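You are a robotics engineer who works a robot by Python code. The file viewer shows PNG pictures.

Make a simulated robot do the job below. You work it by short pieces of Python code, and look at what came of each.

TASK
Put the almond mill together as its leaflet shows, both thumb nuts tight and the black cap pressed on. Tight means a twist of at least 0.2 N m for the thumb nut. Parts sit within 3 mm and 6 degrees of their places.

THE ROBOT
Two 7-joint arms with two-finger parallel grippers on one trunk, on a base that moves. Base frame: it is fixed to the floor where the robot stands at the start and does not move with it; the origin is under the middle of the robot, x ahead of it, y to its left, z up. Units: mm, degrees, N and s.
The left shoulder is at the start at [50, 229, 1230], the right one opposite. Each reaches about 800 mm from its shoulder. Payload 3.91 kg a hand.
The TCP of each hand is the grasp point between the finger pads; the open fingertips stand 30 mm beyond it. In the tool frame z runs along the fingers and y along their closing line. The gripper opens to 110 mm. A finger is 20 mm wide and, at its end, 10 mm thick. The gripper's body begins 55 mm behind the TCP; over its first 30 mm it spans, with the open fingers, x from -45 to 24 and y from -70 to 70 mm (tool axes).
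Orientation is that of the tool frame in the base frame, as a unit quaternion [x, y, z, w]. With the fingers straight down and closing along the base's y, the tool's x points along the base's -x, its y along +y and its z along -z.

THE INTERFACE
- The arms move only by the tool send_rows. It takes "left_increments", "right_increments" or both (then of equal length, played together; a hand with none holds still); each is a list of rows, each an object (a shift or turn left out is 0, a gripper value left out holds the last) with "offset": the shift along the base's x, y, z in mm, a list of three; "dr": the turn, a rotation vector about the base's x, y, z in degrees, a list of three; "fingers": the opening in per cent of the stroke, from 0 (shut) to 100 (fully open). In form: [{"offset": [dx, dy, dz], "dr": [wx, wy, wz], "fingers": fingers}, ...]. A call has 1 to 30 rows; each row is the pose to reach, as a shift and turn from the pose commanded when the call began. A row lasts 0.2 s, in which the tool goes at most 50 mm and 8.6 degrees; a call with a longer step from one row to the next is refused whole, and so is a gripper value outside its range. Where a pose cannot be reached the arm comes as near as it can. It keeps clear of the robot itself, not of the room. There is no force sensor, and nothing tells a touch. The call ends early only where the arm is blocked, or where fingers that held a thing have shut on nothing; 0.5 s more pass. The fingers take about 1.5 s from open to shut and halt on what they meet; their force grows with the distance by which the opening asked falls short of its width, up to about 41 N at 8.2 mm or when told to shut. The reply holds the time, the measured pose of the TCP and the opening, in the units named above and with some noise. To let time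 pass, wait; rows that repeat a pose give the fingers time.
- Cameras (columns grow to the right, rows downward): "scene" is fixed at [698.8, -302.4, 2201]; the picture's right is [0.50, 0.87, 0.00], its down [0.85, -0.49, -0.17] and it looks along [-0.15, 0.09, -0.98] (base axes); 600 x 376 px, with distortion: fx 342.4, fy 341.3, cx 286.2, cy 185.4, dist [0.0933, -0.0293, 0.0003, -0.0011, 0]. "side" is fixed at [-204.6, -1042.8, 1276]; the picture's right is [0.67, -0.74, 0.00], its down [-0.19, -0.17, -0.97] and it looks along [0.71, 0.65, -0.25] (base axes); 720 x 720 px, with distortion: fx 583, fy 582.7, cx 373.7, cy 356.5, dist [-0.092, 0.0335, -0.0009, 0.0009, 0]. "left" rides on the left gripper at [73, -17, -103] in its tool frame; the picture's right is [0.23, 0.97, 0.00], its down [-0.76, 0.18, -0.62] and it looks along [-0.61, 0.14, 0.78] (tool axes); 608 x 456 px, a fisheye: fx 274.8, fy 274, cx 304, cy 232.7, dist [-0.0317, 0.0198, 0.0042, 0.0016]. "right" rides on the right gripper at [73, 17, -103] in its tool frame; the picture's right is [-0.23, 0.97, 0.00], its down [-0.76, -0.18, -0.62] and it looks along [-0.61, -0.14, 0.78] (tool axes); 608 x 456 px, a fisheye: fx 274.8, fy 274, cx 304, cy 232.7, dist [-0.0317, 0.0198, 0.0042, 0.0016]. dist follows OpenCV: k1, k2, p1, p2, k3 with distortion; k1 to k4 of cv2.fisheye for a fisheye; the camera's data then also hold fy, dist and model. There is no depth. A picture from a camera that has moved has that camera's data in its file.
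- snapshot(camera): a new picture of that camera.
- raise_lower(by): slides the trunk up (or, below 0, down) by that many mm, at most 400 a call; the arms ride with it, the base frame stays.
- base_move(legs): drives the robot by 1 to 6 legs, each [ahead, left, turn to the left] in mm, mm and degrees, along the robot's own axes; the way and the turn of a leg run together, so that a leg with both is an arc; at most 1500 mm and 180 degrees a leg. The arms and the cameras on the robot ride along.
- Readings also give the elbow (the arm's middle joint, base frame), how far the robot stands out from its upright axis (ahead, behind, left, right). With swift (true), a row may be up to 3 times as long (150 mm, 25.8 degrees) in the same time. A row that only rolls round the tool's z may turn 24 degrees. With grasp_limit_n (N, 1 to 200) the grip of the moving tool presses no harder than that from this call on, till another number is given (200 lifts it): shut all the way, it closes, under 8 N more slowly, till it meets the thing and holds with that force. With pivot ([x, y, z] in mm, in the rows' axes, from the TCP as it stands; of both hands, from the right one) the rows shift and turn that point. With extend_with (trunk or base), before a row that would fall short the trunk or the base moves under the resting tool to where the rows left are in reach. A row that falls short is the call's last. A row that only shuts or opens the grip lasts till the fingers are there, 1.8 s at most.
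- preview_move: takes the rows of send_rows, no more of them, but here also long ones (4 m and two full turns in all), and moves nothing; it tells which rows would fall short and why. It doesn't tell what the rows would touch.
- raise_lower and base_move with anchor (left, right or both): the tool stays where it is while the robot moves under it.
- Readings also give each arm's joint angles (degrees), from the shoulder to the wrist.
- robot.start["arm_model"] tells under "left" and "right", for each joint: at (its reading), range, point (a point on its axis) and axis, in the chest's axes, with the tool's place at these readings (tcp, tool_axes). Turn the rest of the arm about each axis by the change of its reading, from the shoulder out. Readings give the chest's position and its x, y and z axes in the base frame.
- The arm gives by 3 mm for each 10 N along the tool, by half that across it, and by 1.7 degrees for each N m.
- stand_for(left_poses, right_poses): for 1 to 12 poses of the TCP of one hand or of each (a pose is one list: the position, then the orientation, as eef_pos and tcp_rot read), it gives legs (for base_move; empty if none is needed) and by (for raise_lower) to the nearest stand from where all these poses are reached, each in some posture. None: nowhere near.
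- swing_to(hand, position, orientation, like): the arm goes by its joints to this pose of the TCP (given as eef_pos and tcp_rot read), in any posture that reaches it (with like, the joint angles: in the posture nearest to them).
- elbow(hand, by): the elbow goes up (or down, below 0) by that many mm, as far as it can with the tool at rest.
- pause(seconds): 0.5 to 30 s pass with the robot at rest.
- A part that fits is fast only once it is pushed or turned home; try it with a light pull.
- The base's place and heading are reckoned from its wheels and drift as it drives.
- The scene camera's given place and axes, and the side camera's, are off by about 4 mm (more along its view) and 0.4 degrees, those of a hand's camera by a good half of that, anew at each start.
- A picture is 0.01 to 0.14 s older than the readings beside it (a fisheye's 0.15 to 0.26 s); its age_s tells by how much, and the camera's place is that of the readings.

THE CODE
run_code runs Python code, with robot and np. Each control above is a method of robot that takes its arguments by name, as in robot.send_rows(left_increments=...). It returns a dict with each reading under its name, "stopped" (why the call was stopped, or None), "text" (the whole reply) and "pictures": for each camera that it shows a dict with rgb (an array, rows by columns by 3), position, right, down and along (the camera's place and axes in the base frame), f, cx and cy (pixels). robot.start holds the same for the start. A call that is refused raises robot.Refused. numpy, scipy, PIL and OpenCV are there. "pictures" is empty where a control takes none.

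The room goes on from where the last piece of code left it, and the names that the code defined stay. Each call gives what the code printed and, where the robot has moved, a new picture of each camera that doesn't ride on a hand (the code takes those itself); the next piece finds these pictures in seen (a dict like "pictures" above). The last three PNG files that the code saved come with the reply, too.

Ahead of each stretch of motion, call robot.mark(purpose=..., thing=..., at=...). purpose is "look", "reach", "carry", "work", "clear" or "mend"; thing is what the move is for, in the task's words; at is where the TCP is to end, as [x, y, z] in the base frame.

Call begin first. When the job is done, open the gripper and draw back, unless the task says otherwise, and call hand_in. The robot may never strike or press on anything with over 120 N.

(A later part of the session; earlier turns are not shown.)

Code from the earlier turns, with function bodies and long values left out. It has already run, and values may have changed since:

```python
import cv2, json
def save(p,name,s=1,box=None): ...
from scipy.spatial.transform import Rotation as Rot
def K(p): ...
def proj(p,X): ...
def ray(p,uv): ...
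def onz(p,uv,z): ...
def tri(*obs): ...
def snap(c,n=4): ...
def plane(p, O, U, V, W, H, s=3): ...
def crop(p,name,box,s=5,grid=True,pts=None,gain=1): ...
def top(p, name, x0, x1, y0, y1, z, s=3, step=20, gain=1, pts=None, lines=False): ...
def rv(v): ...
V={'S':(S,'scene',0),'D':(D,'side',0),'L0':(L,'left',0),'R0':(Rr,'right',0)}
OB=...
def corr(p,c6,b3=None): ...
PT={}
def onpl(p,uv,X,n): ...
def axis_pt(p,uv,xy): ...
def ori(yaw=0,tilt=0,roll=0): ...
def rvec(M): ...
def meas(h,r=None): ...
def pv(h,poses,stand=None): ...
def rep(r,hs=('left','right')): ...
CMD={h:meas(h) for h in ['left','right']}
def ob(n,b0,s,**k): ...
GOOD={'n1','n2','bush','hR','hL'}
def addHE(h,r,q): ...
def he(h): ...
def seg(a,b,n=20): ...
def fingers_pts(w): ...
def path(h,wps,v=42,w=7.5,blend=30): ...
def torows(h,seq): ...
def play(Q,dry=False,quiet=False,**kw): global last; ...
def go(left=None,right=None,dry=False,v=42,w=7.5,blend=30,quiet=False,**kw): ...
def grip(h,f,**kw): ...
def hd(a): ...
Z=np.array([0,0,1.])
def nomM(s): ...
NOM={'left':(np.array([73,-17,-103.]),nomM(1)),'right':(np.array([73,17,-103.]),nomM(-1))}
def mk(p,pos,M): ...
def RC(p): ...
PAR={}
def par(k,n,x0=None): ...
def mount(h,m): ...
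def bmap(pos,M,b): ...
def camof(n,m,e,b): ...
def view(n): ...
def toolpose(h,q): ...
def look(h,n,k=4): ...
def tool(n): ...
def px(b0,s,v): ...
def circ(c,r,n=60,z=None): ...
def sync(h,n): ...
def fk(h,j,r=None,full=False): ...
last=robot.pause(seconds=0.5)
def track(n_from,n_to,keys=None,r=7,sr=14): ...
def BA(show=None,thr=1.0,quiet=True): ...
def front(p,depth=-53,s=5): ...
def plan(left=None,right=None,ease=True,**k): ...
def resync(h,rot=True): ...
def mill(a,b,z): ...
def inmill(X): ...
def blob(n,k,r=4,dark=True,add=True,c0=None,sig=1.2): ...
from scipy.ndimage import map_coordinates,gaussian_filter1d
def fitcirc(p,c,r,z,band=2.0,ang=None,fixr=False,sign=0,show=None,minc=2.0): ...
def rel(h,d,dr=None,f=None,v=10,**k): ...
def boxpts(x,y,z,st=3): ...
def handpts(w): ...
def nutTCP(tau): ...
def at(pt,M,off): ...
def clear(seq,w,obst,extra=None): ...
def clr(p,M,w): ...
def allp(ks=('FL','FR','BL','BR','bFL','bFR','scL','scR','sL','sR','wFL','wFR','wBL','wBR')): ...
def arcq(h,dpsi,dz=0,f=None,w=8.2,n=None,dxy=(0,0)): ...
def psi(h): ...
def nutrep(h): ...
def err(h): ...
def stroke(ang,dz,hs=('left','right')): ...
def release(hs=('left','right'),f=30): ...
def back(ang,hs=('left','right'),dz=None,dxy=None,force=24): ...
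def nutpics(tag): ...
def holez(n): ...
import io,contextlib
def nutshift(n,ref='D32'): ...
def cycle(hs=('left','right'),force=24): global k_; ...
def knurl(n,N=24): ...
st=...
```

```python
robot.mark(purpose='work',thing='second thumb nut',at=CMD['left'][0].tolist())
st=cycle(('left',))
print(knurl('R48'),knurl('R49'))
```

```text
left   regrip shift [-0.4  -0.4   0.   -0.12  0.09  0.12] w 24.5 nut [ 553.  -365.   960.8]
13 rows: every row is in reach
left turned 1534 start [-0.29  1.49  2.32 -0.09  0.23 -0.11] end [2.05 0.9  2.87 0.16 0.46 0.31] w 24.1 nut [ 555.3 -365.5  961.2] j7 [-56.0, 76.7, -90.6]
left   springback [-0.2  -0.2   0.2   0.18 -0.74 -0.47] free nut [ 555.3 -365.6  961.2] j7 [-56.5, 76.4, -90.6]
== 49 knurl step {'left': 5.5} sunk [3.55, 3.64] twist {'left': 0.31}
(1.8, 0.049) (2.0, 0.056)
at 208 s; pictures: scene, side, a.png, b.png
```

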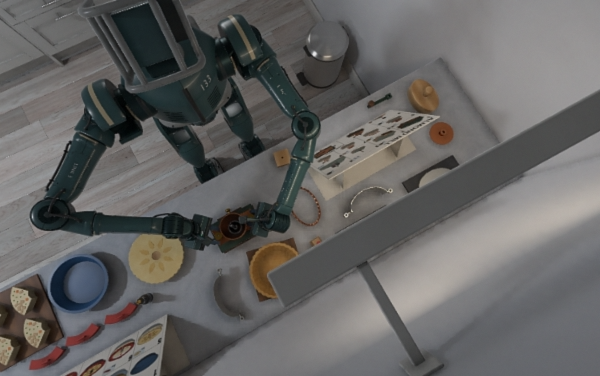

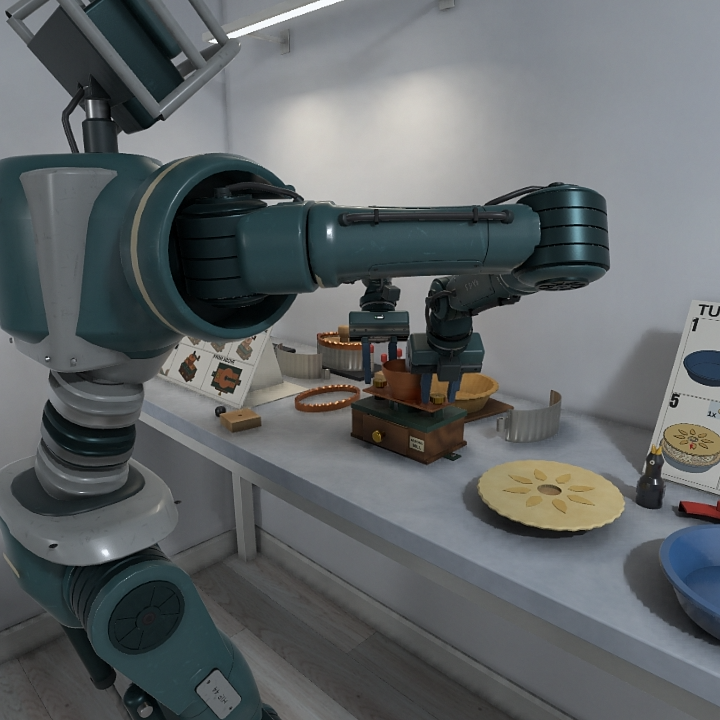

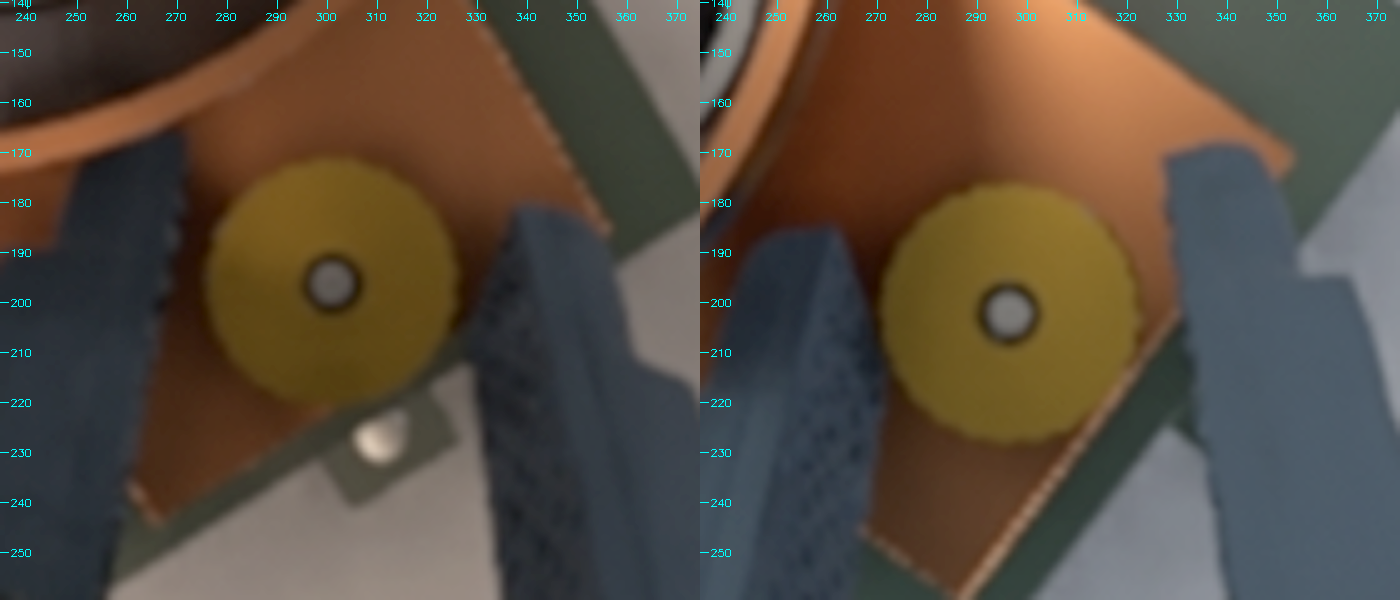

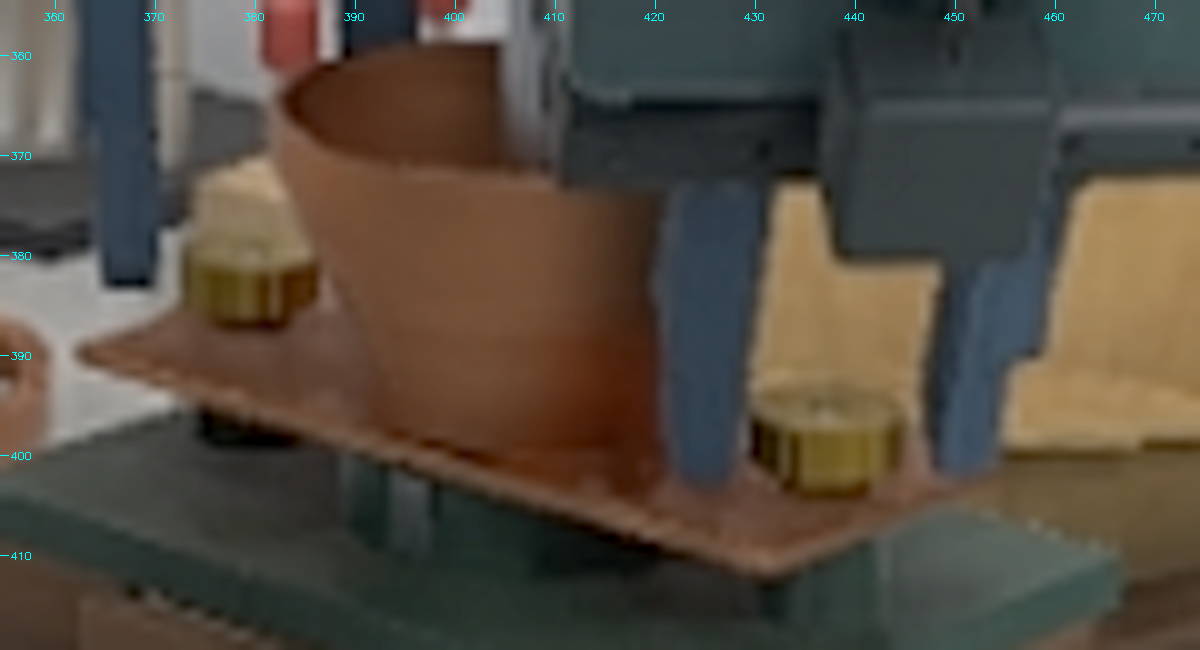

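```python
robot.mark(purpose='work',thing='both thumb nuts',at=CMD['left'][0].tolist())
A40={'left':45,'right':45}
back(A40,dz={'left':-1.2,'right':0.2},force=27)
stroke({'left':38,'right':38},{'left':0,'right':0})
release();nutpics('50')
print([(h,knurl(h+'49'),knurl(h+'50')) for h in 'LR'],nutshift('D50'))
```

```text
left   regrip shift [-1.8   0.1   0.4   0.16  0.    0.  ] w 25.1 nut [ 553.2 -364.3  957.7]
right   regrip shift [ 0.3  -1.5   0.4  -0.    0.16  0.04] w 24.5 nut [ 550.9 -498.1  960.4]
7 rows: every row is in reach
left turned 1572 start [-0.14  1.97  0.67  0.34  0.02  0.08] end [ 0.24  1.34  1.57 -0.14  0.26  0.2 ] w 24.6 nut [ 553.5 -365.2  958.7] j7 [-58.1, 72.3, -82.5]
right turned 1572 start [ 0.69 -1.98  0.81 -0.16  0.22  0.02] end [ 0.15  0.17  0.41 -0.08  0.1   0.41] w 25.1 nut [ 550.4 -495.9  960. ] j7 [-94.1, 40.4, 2.4]
left   springback [ 0.2  -1.8   0.    0.58 -0.37  0.04] free nut [ 553.9 -366.8  958.6] j7 [-58.4, 72.3, -82.3]
right   springback [-0.1   0.1   0.   -0.09  0.14 -0.41] free nut [ 550.3 -495.9  960. ] j7 [-94.6, 40.4, 3.5]
L50 tool [ 559.99 -359.02  980.99] err [ 0.83 -0.19  1.96] [0.36 0.06 0.22] vs reading [ 0.39  0.28  0.39 -0.07  0.16 -0.01]
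R50 tool [ 543.6  -504.7   980.83] err [-0.15 -0.24  0.54] [-0.11  0.16 -0.06] vs reading [-0.2  -0.5   0.13  0.06 -0.08 -0.07]
[('L', (1.6, 0.04), (1.1, 0.045)), ('R', (2.0, 0.056), (0.4, 0.046))] [3.53, 3.56]
at 213 s; pictures: scene, side, a.png, b.png
```

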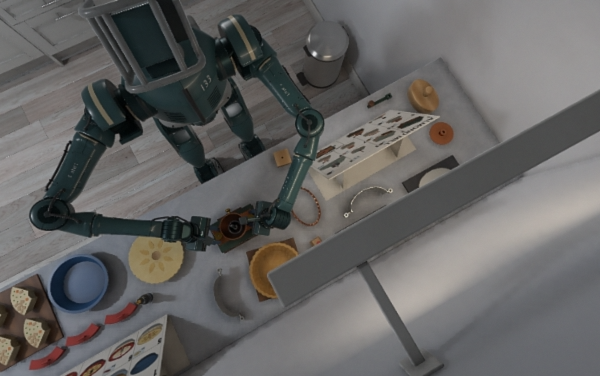

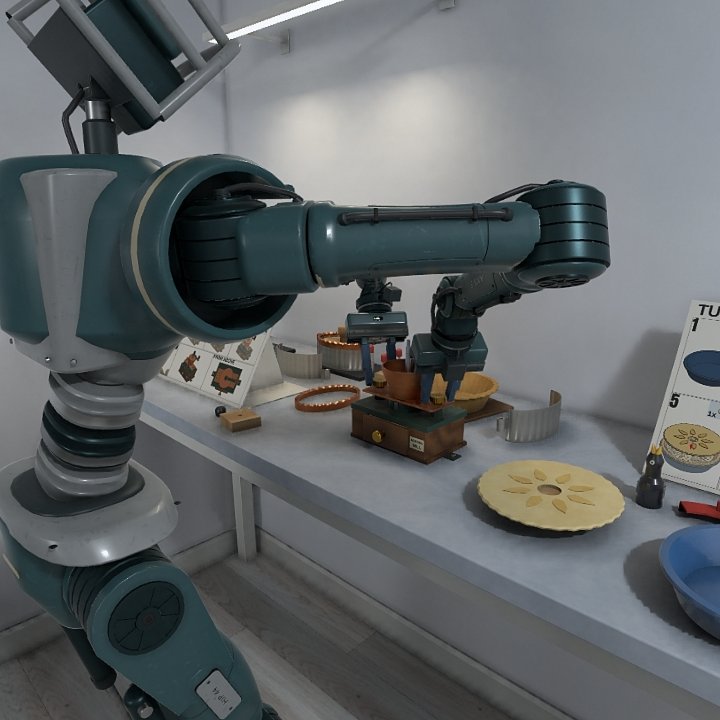

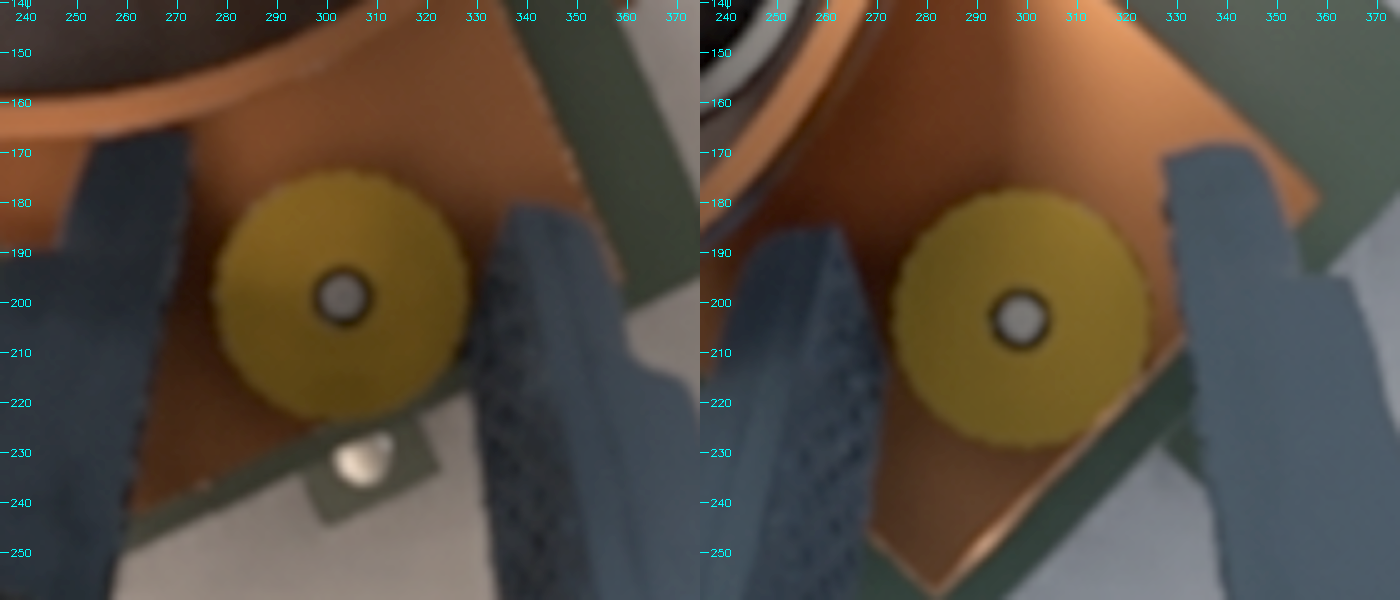

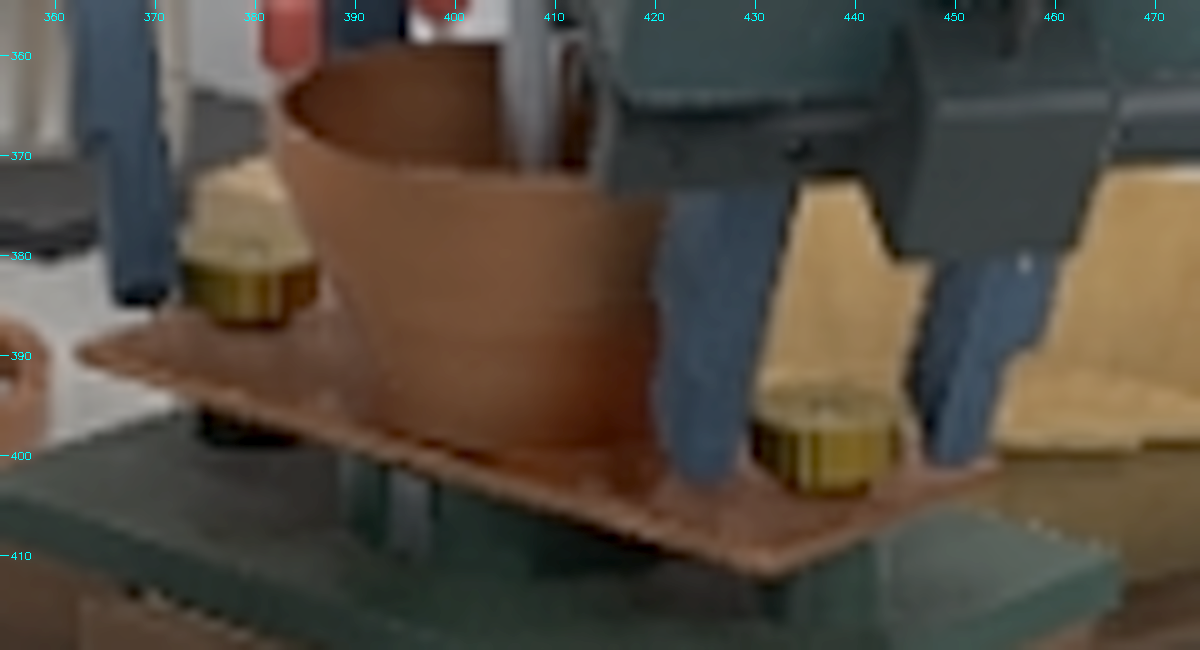

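```python
V['S50']=(snap('scene',8),'scene',0);s=view('S50')
crop(s,'a.png',(270,0,480,170),6,gain=1.5)
for z in (0,300,450,600): print(z,onz(s,(326.5,41),z).round(),onz(s,(322,72),z).round(),onz(s,(322,87),z).round())
print('lid',onz(s,(441.3,132.6),866),onz(s,(442.6,131.3),890))
print('crank hub',tri((s,(388,95.8)),(view('L0'),(503,152.5))),'knob',tri((s,(370.6,103)),(view('L0'),(482.8,140.8))))
crop(view('L0'),'b.png',(380,0,608,240),4,gain=1.3)
crop(view('L11'),'c.png',(0,0,608,456),2,gain=1.3);
```

```text
0 [-362.  649.    0.] [-183.  505.    0.] [-90. 449.   0.]
300 [-217.  519.  300.] [-63. 395. 300.] [ 18. 346. 300.]
450 [-145.  454.  450.] [ -3. 339. 450.] [ 71. 294. 450.]
600 [-73. 389. 600.] [ 58. 284. 600.] [125. 243. 600.]
lid [631.51884624 459.06627882 866.        ] [630.88922652 452.57335868 890.        ]
crank hub (array([393.5, 360.6, 870.6]), [[-0.0, 0.3], [0.4, -0.1]]) knob (array([388.5, 273.8, 893.8]), [[-0.0, 0.1], [0.2, -0.0]])
at 213 s; pictures: a.png, b.png, c.png
```

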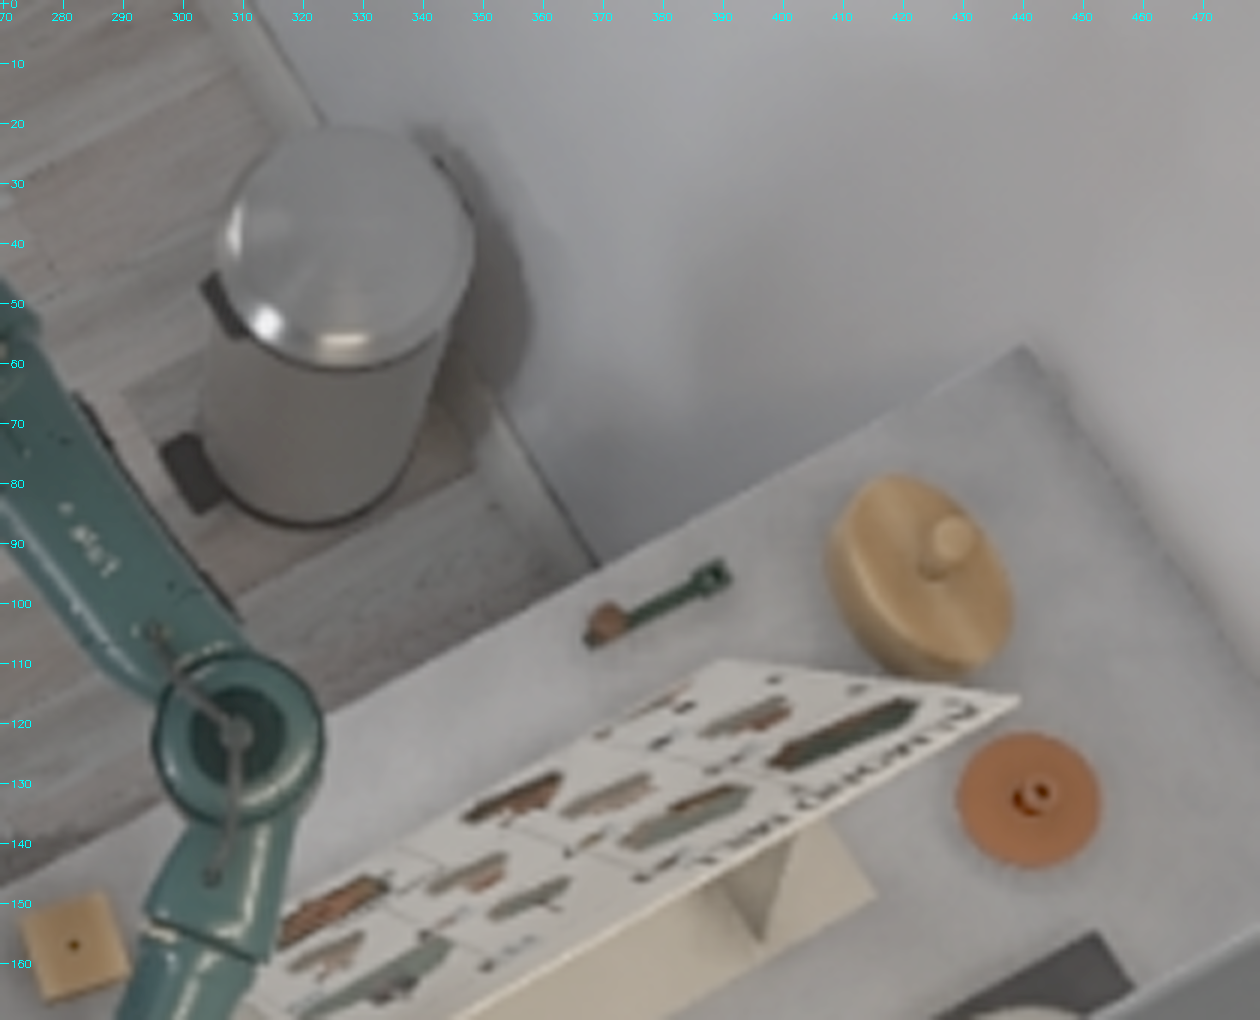

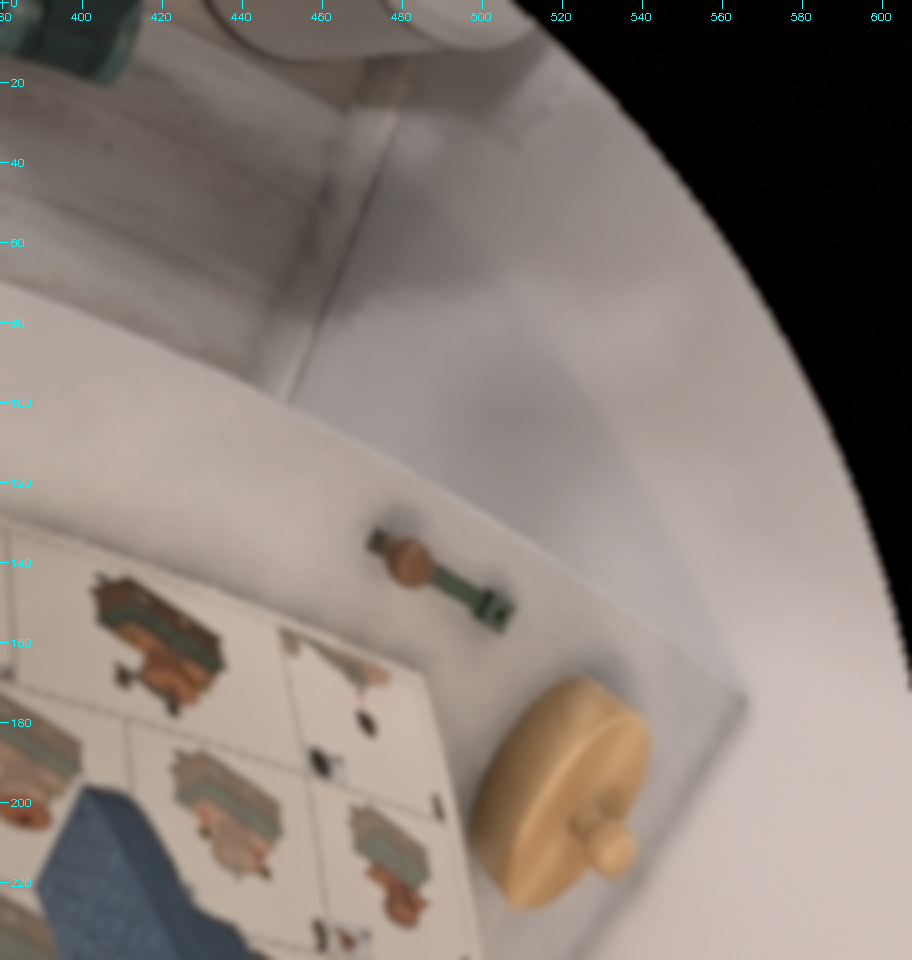

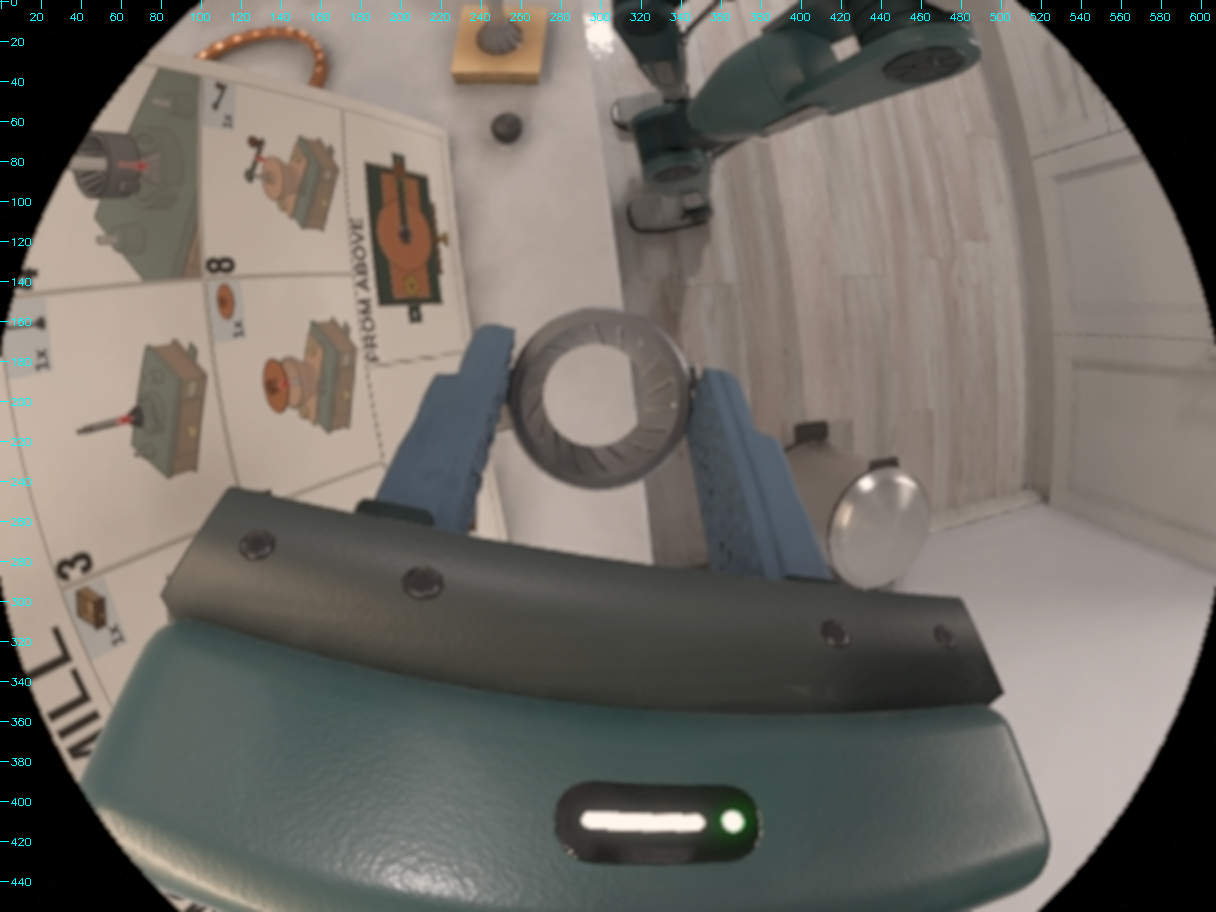

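```python
print('table corner',onz(s,px((270,0),6,(1023,347)),860.3),'wall foot',onz(s,px((270,0),6,(470,470)),0),onz(s,px((270,0),6,(600,567)),90))
print('leaflet top left',tri((view('S'),(440,116)),(view('L0'),(506,310))),onz(s,(390,109.5),862))
pl,Ml=CMD['left'];pr,Mr_=CMD['right']
Lw=[(pl+45*hd(80)+Z*22,Ml,32),([530,-290,1120],ori(30,-16),36),([480,-330,1215],ori(0,0),40)]
Rw=[(pr+45*hd(-105)+Z*22,Mr_,32),([400,-580,1090],ori(-93,-22),38)]
Q=plan(Lw,Rw)
for h in Q: print([clr(p,M,36) for p,M,_ in Q[h]])
play(Q,dry=True)
print(robot.stand_for(left_poses=[[631,452-440,900]+Rot.from_matrix(ori(0,0)).as_quat().tolist()],right_poses=[[393,352-440,893]+Rot.from_matrix(ori(-93,-22)).as_quat().tolist()])['text'])
```

```text
table corner [358.95217561 639.10440307 860.3       ] wall foot [-55.95379461 634.96001961   0.        ] [141.71619631 658.09092672  90.        ]
leaflet top left (array([ 596.6,  339.3, 1122.3]), [[-0.1, 0.4], [0.6, -0.0]]) [444.66409965 340.6795525  862.        ]
[21.5, 36.3, 48.2, 74.4, 103.7, 118.1, 125.2, 136.4, 151.5, 161.0, 163.5, 163.9]
[19.3, 34.1, 47.5, 63.3, 77.4, 88.7, 101.7, 116.9, 134.0, 144.0, 146.5, 146.9]
12 rows: every row is in reach
legs: [[75.0, 0.0, 0.0]]
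by: 0.0
at 213 s; pictures: scene, side
```

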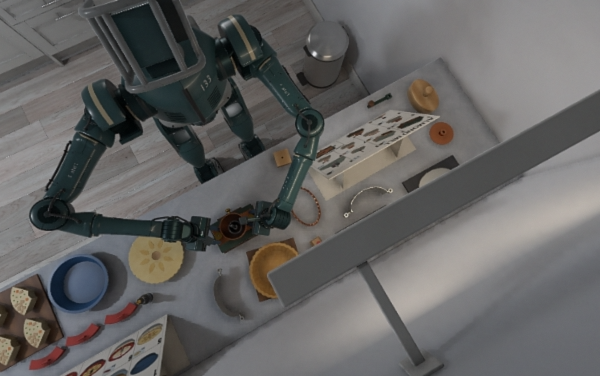

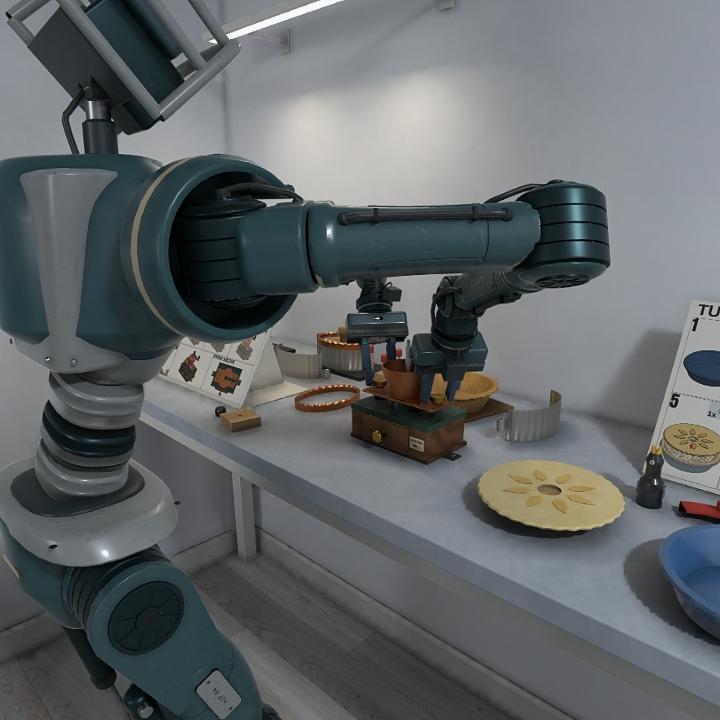

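```python
robot.mark(purpose='clear',thing='both thumb nuts',at=[480,-330,1215])
play(Q);print(last['left_elbow'],last['right_elbow'],last['stands out'])
for st in [(70,110,-.7),(100,110,-.7),(110,130,-.7)]:
    print(st,'L',pv('left',[([631,452,1200],ori(0,0)),([631,452,1000],ori(0,0)),([631,452,900],ori(0,0))],st))
    print(st,'R',pv('right',[([395,200,1020],ori(-93,-22)),([393,352,960],ori(-93,-22)),([393,352,893],ori(-93,-22))],st))
a=look('left','L51');crop(a,'a.png',(0,0,608,330),2,pts=allp(),gain=1.3)
V['D51']=(snap('side',8),'side',0);crop(view('D51'),'b.png',(345,325,475,470),7,gain=1.4);
```

```text
t 216.1 stopped: None base [67.7, -332.0, -0.7] chest [67.1, -330.8, 1230.3]
  left [ 481.9 -328.4 1216.7] err [1.9 1.6 1.7] [ 0.23  0.11 -0.  ] w 43.6 j [117.9, 15.1, -92.4, 89.2, -63.1, 95.4, -104.4]
  right [ 400.  -582.4 1090.5] err [ 0.  -2.4  0.5] [-0.3   0.15 -0.28] w 41.5 j [115.2, 79.1, -109.2, 128.9, -69.0, 74.6, -40.2]
[390.0, -46.9, 1370.7] [181.7, -860.2, 1257.7] [460.0, 295.0, 346.0, 595.0]
(70, 110, -0.7) L every row is in reach
(70, 110, -0.7) R every row is in reach
(100, 110, -0.7) L every row is in reach
(100, 110, -0.7) R every row is in reach
(110, 130, -0.7) L every row is in reach
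(110, 130, -0.7) R every row is in reach
L51 tool [ 482.81 -328.59 1217.88] err [2.81 1.41 2.88] [ 0.28  0.1  -0.19] vs reading [ 0.91 -0.19  1.18  0.05 -0.01 -0.19]
at 216 s; pictures: scene, side, a.png, b.png
```

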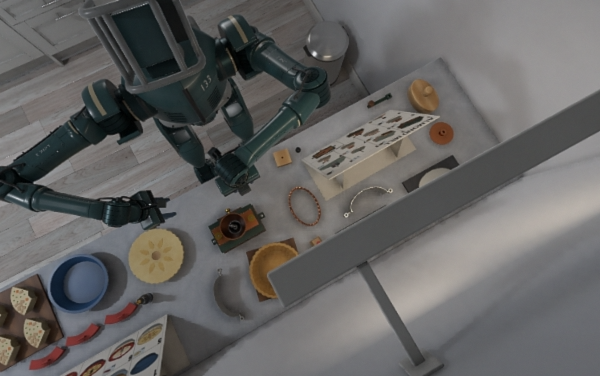

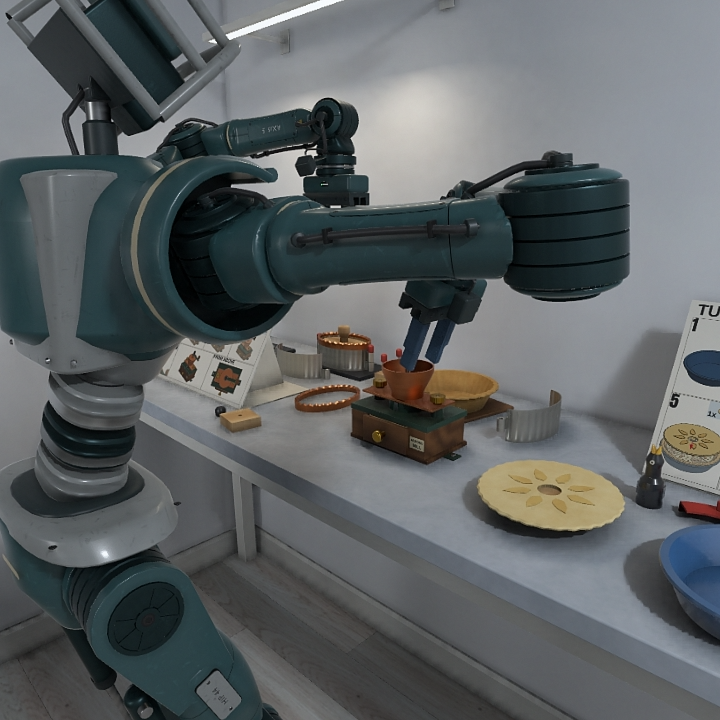

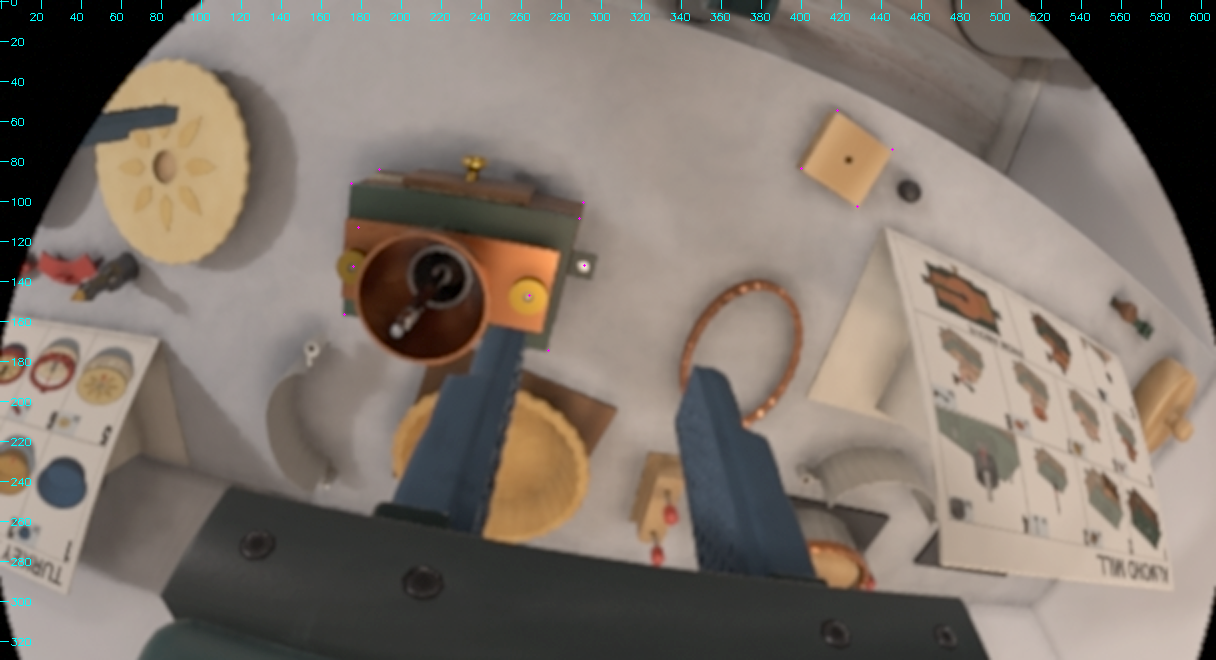

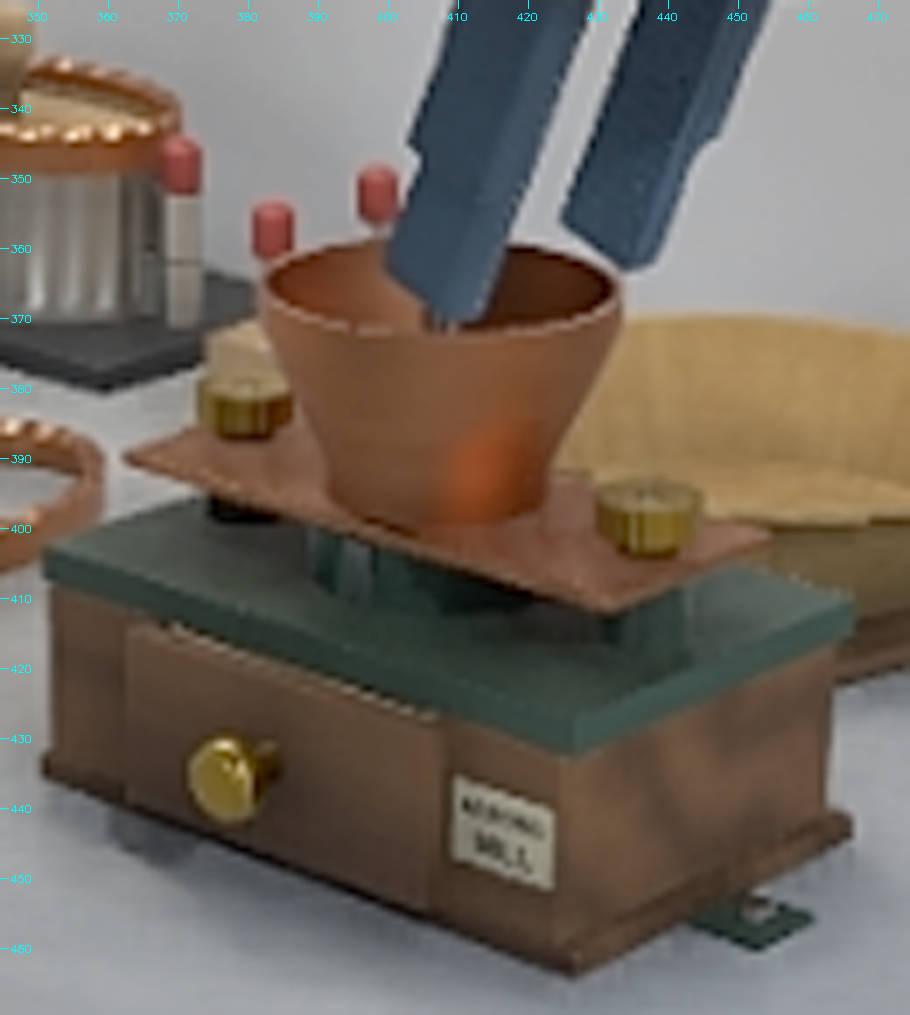

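```python
robot.mark(purpose='reach',thing='lid and crank',at=[631,452,900])
last=robot.base_move(legs=[[0,440,0]]);print(last['text'])
CUR=2;CMD={h:meas(h) for h in NOM}
a=look('left','L52');b=look('right','R52')
crop(a,'a.png',(0,0,608,330),2,pts=allp(),gain=1.3);crop(b,'b.png',(0,0,608,330),2,pts=allp(),gain=1.3);
```

```text
clock: 220.3
left_eef_pos: [488.6, 113.0, 1217.4]
left_tcp_rot: [0.006, 1.0, 0.0, 0.003]
left_gripper_width: 43.6
left_joint angles: [117.9, 15.3, -92.4, 89.7, -63.3, 95.0, -104.2]
left_elbow: [401.4, 398.6, 1372.2]
right_eef_pos: [403.9, -138.9, 1089.6]
right_tcp_rot: [0.719, 0.669, 0.137, -0.128]
right_gripper_width: 41.5
right_joint angles: [115.1, 79.1, -109.2, 128.8, -69.0, 74.6, -40.1]
right_elbow: [179.0, -417.7, 1258.7]
trunk travel left (down, up): [-450.0, 53.0]
robot x, y, heading: [70.4, 114.0, -1.7]
stands out: [459.0, 295.0, 348.0, 594.0]
chest position: [74.7, 116.7, 1230.6]
chest axes: [[0.9996, -0.0274, 0.0], [0.0274, 0.9996, -0.001], [0.0, 0.001, 1.0]]
L52 tool [ 488.73  113.12 1217.04] err [ 0.13  0.12 -0.36] [-0.1   0.08 -0.04] vs reading [ 0.13  0.12 -0.36 -0.1   0.08 -0.04]
R52 tool [ 403.99 -139.08 1090.04] err [ 0.09 -0.18  0.44] [0.1  0.07 0.08] vs reading [ 0.09 -0.18  0.44  0.1   0.07  0.08]
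at 220 s; pictures: scene, side, a.png, b.png
```

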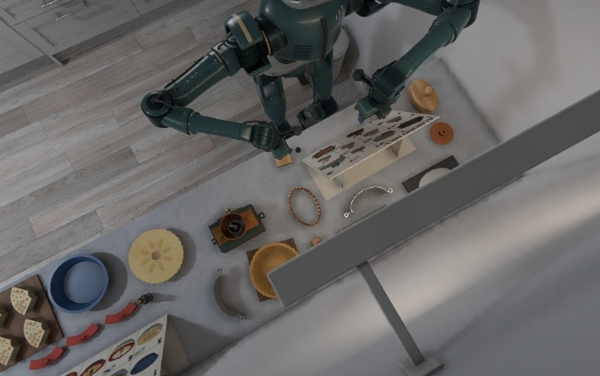

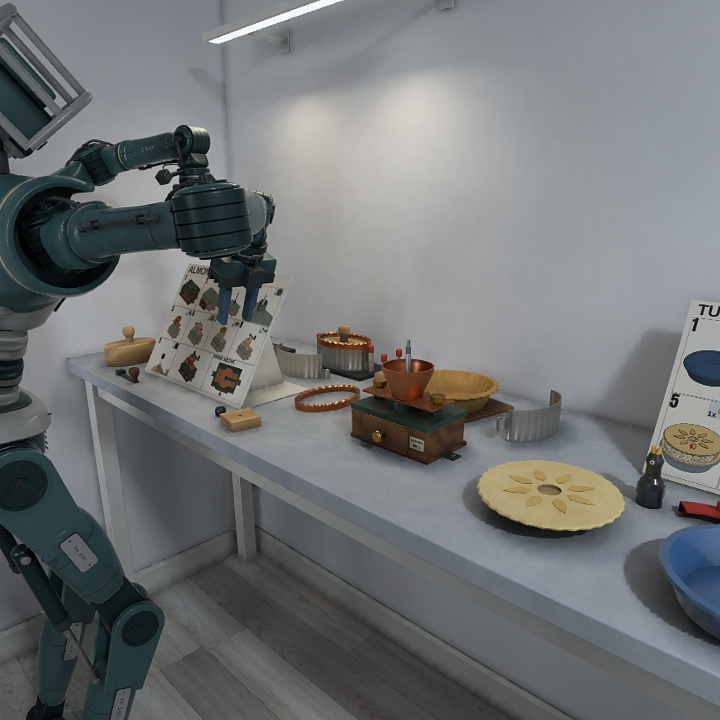

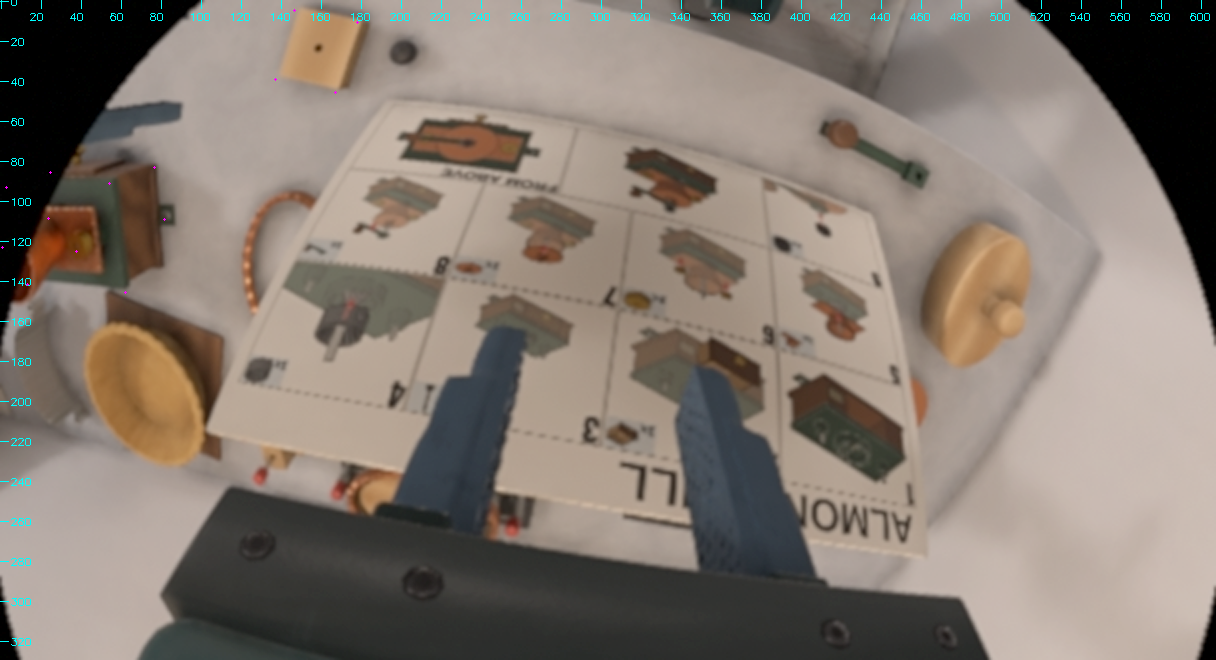

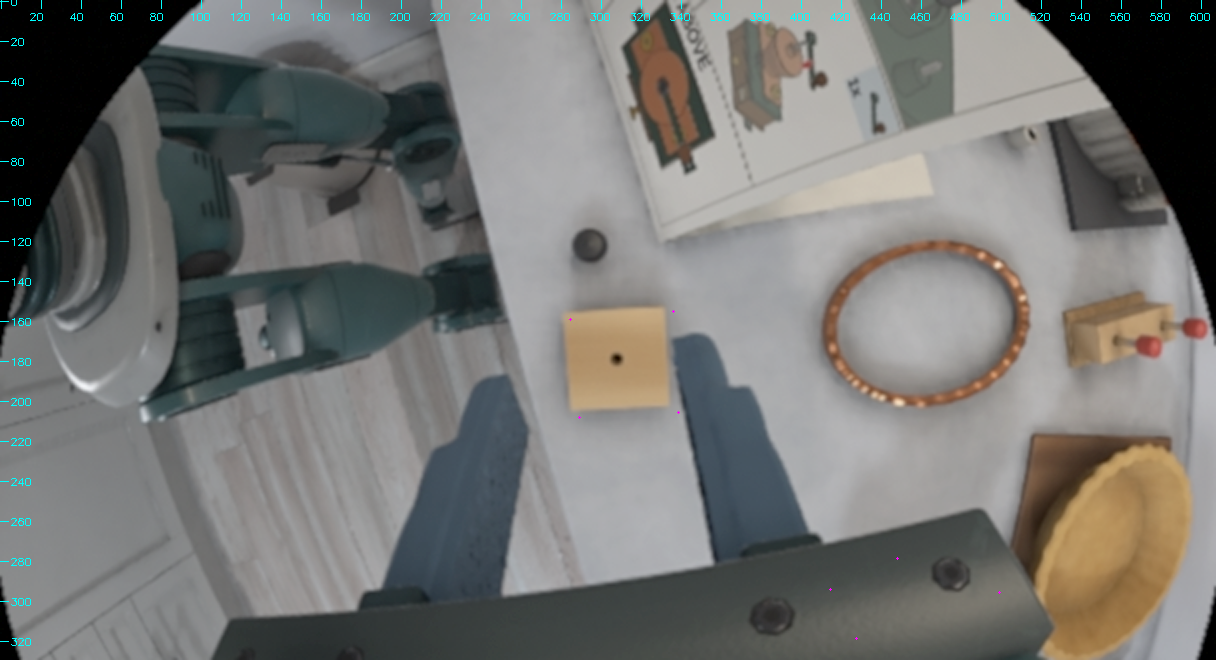

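```python
ob('L51',(0,0),2,wC=(848.5,159.5),scL=(584,265),sL=(528,297),lBR=(887,228),FR=(350,184),lTR=(940,564),lTL=(1173,588))
ob('L52',(0,0),2,wC=(318,47.5),wBL=(344,88),wBR=(281,75),scL=(167,215),hub=(916,175),lBR=(388,100),lTL=(927,555),lTR=(205,433),bFL=(158,165))
ob('R52',(0,0),2,wC=(616.5,358.5),wFL=(562,310),wBL=(665,305),wFR=(570,411),wBR=(670,405),lBR=(662,240))
ob('L0',(380,0),4,hub=(496,611));OB['L0']['lBR']=(294,107.5)
OB['S']['hub']=(388,95.8)
PAR['b2']=np.array([5,-5,0.]);GOOD|={'wC'}
BA(['hub','wC','lTL'])
def w2o(p,M=None):
    b=PAR['b%d'%CUR];Zr=rv([0,0,b[2]]);c=np.array([550,-430,0.]);q=Zr.T@(np.array(p,float)-c-[b[0],b[1],0])+c
    return q if M is None else (q,Zr.T@M)
hub=PT['hub'].copy()
Lw=[w2o([600,400,1215],ori(0,0))+(42,),w2o([625,455,1150],ori(0,0))+(42,),w2o([622,454,965],ori(0,0))+(42,)]
Rw=[w2o([392,200,1030],ori(-93,-22))+(38,),w2o([hub[0],hub[1]-6,950],ori(-93,-22))+(38,)]
go(Lw,Rw,dry=True)
```

```text
cost 309.0
D rms 0.29 {'wFR': [-1.3, 0.4]}
L0 rms 0.55 {'FL': [-2.4, 1.4], 'sR': [-1.4, 0.6]}
L26 rms 0.54 {'FL': [-0.5, 1.5]}
b0 [-0.84 -3.39 -0.45] [0.67 0.61 0.08]
b2 [ 5.61 -4.41  0.53] [1.14 0.87 0.15]
fg [-0.76  0.78 -0.97] [0.11 0.16 0.56]
mleft [-1.98  1.32  2.55 -0.24 -0.04  0.22] [0.36 0.25 0.63 0.07 0.08 0.07]
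mright [-2.85  2.43  7.   -0.17 -0.05 -0.06] [0.34 0.24 0.61 0.06 0.09 0.06]
mscene [ 0.47  0.97 -1.76 -0.19  0.18 -0.15] [3.38 3.47 2.51 0.15 0.14 0.13]
mside [-1.84  3.02  1.85 -0.1  -0.03 -0.11] [2.23 2.44 1.48 0.14 0.12 0.09]
hub [393.9 361.4 870.1] [1.3 3.4 4.7]
wC [ 398.  -144.1  881.8] [0.5 0.5 1.2]
lTL [ 593.9  331.9 1126.1] [2.2 3.7 2.5]
17 rows: every row is in reach
at 220 s; pictures: scene, side
```

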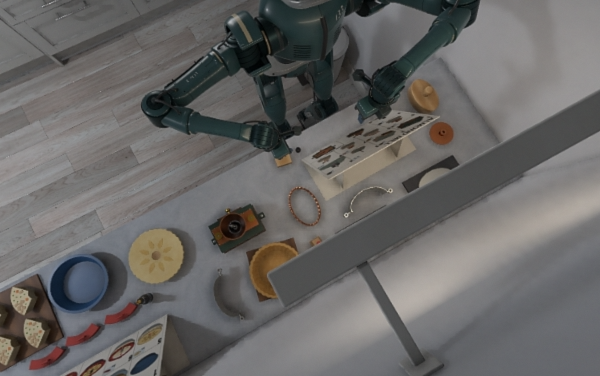

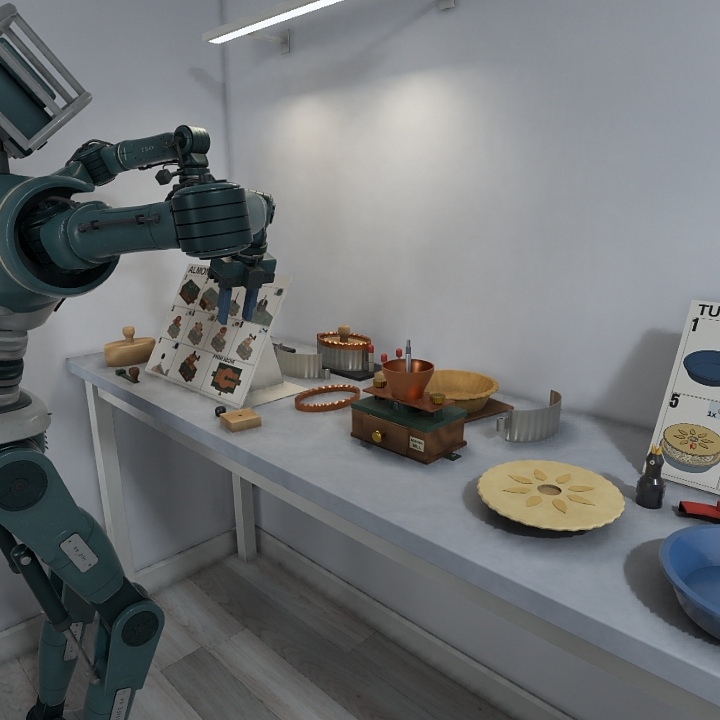

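```python
Mlid=ori(0,-12)
Lw=[w2o([622,330,1210],Mlid)+(42,),w2o([634,452,1185],Mlid)+(42,),w2o([634,452,965],Mlid)+(42,)]
if go(Lw,Rw,dry=True):
    go(Lw,Rw);print(last['left_elbow'],last['stands out'])
    a=look('left','L53');b=look('right','R53',8)
    crop(a,'a.png',(100,0,520,320),3,gain=1.3);crop(b,'b.png',(220,120,400,300),6,gain=1.6);
```

```text
18 rows: every row is in reach
t 224.4 stopped: None base [70.4, 113.6, -1.7] chest [73.3, 115.3, 1229.2]
  left [636.6 454.  964.8] err [ 0.1 -1.7 -0.2] [ 0.03  0.06 -0.28] w 47.0 j [88.7, 38.5, -105.3, 53.5, -78.0, 88.2, -165.6]
  right [396.5 358.7 950. ] err [ 0.9 -2.6  0. ] [-0.14  0.02  0.06] w 41.5 j [90.5, -20.8, -109.6, 78.1, -90.3, 49.3, 12.6]
[387.2, 513.4, 1218.8] [640.0, 295.0, 472.0, 295.0]
L53 tool [636.55 453.53 964.31] err [ 0.   -2.12 -0.69] [ 0.06  0.18 -0.28] vs reading [-0.05 -0.47 -0.49  0.03  0.12  0.01]
R53 tool [396.12 360.91 949.92] err [ 0.53 -0.39 -0.08] [-0.12  0.11  0.03] vs reading [-0.38  2.21 -0.08  0.03  0.09 -0.04]
at 224 s; pictures: scene, side, a.png, b.png
```

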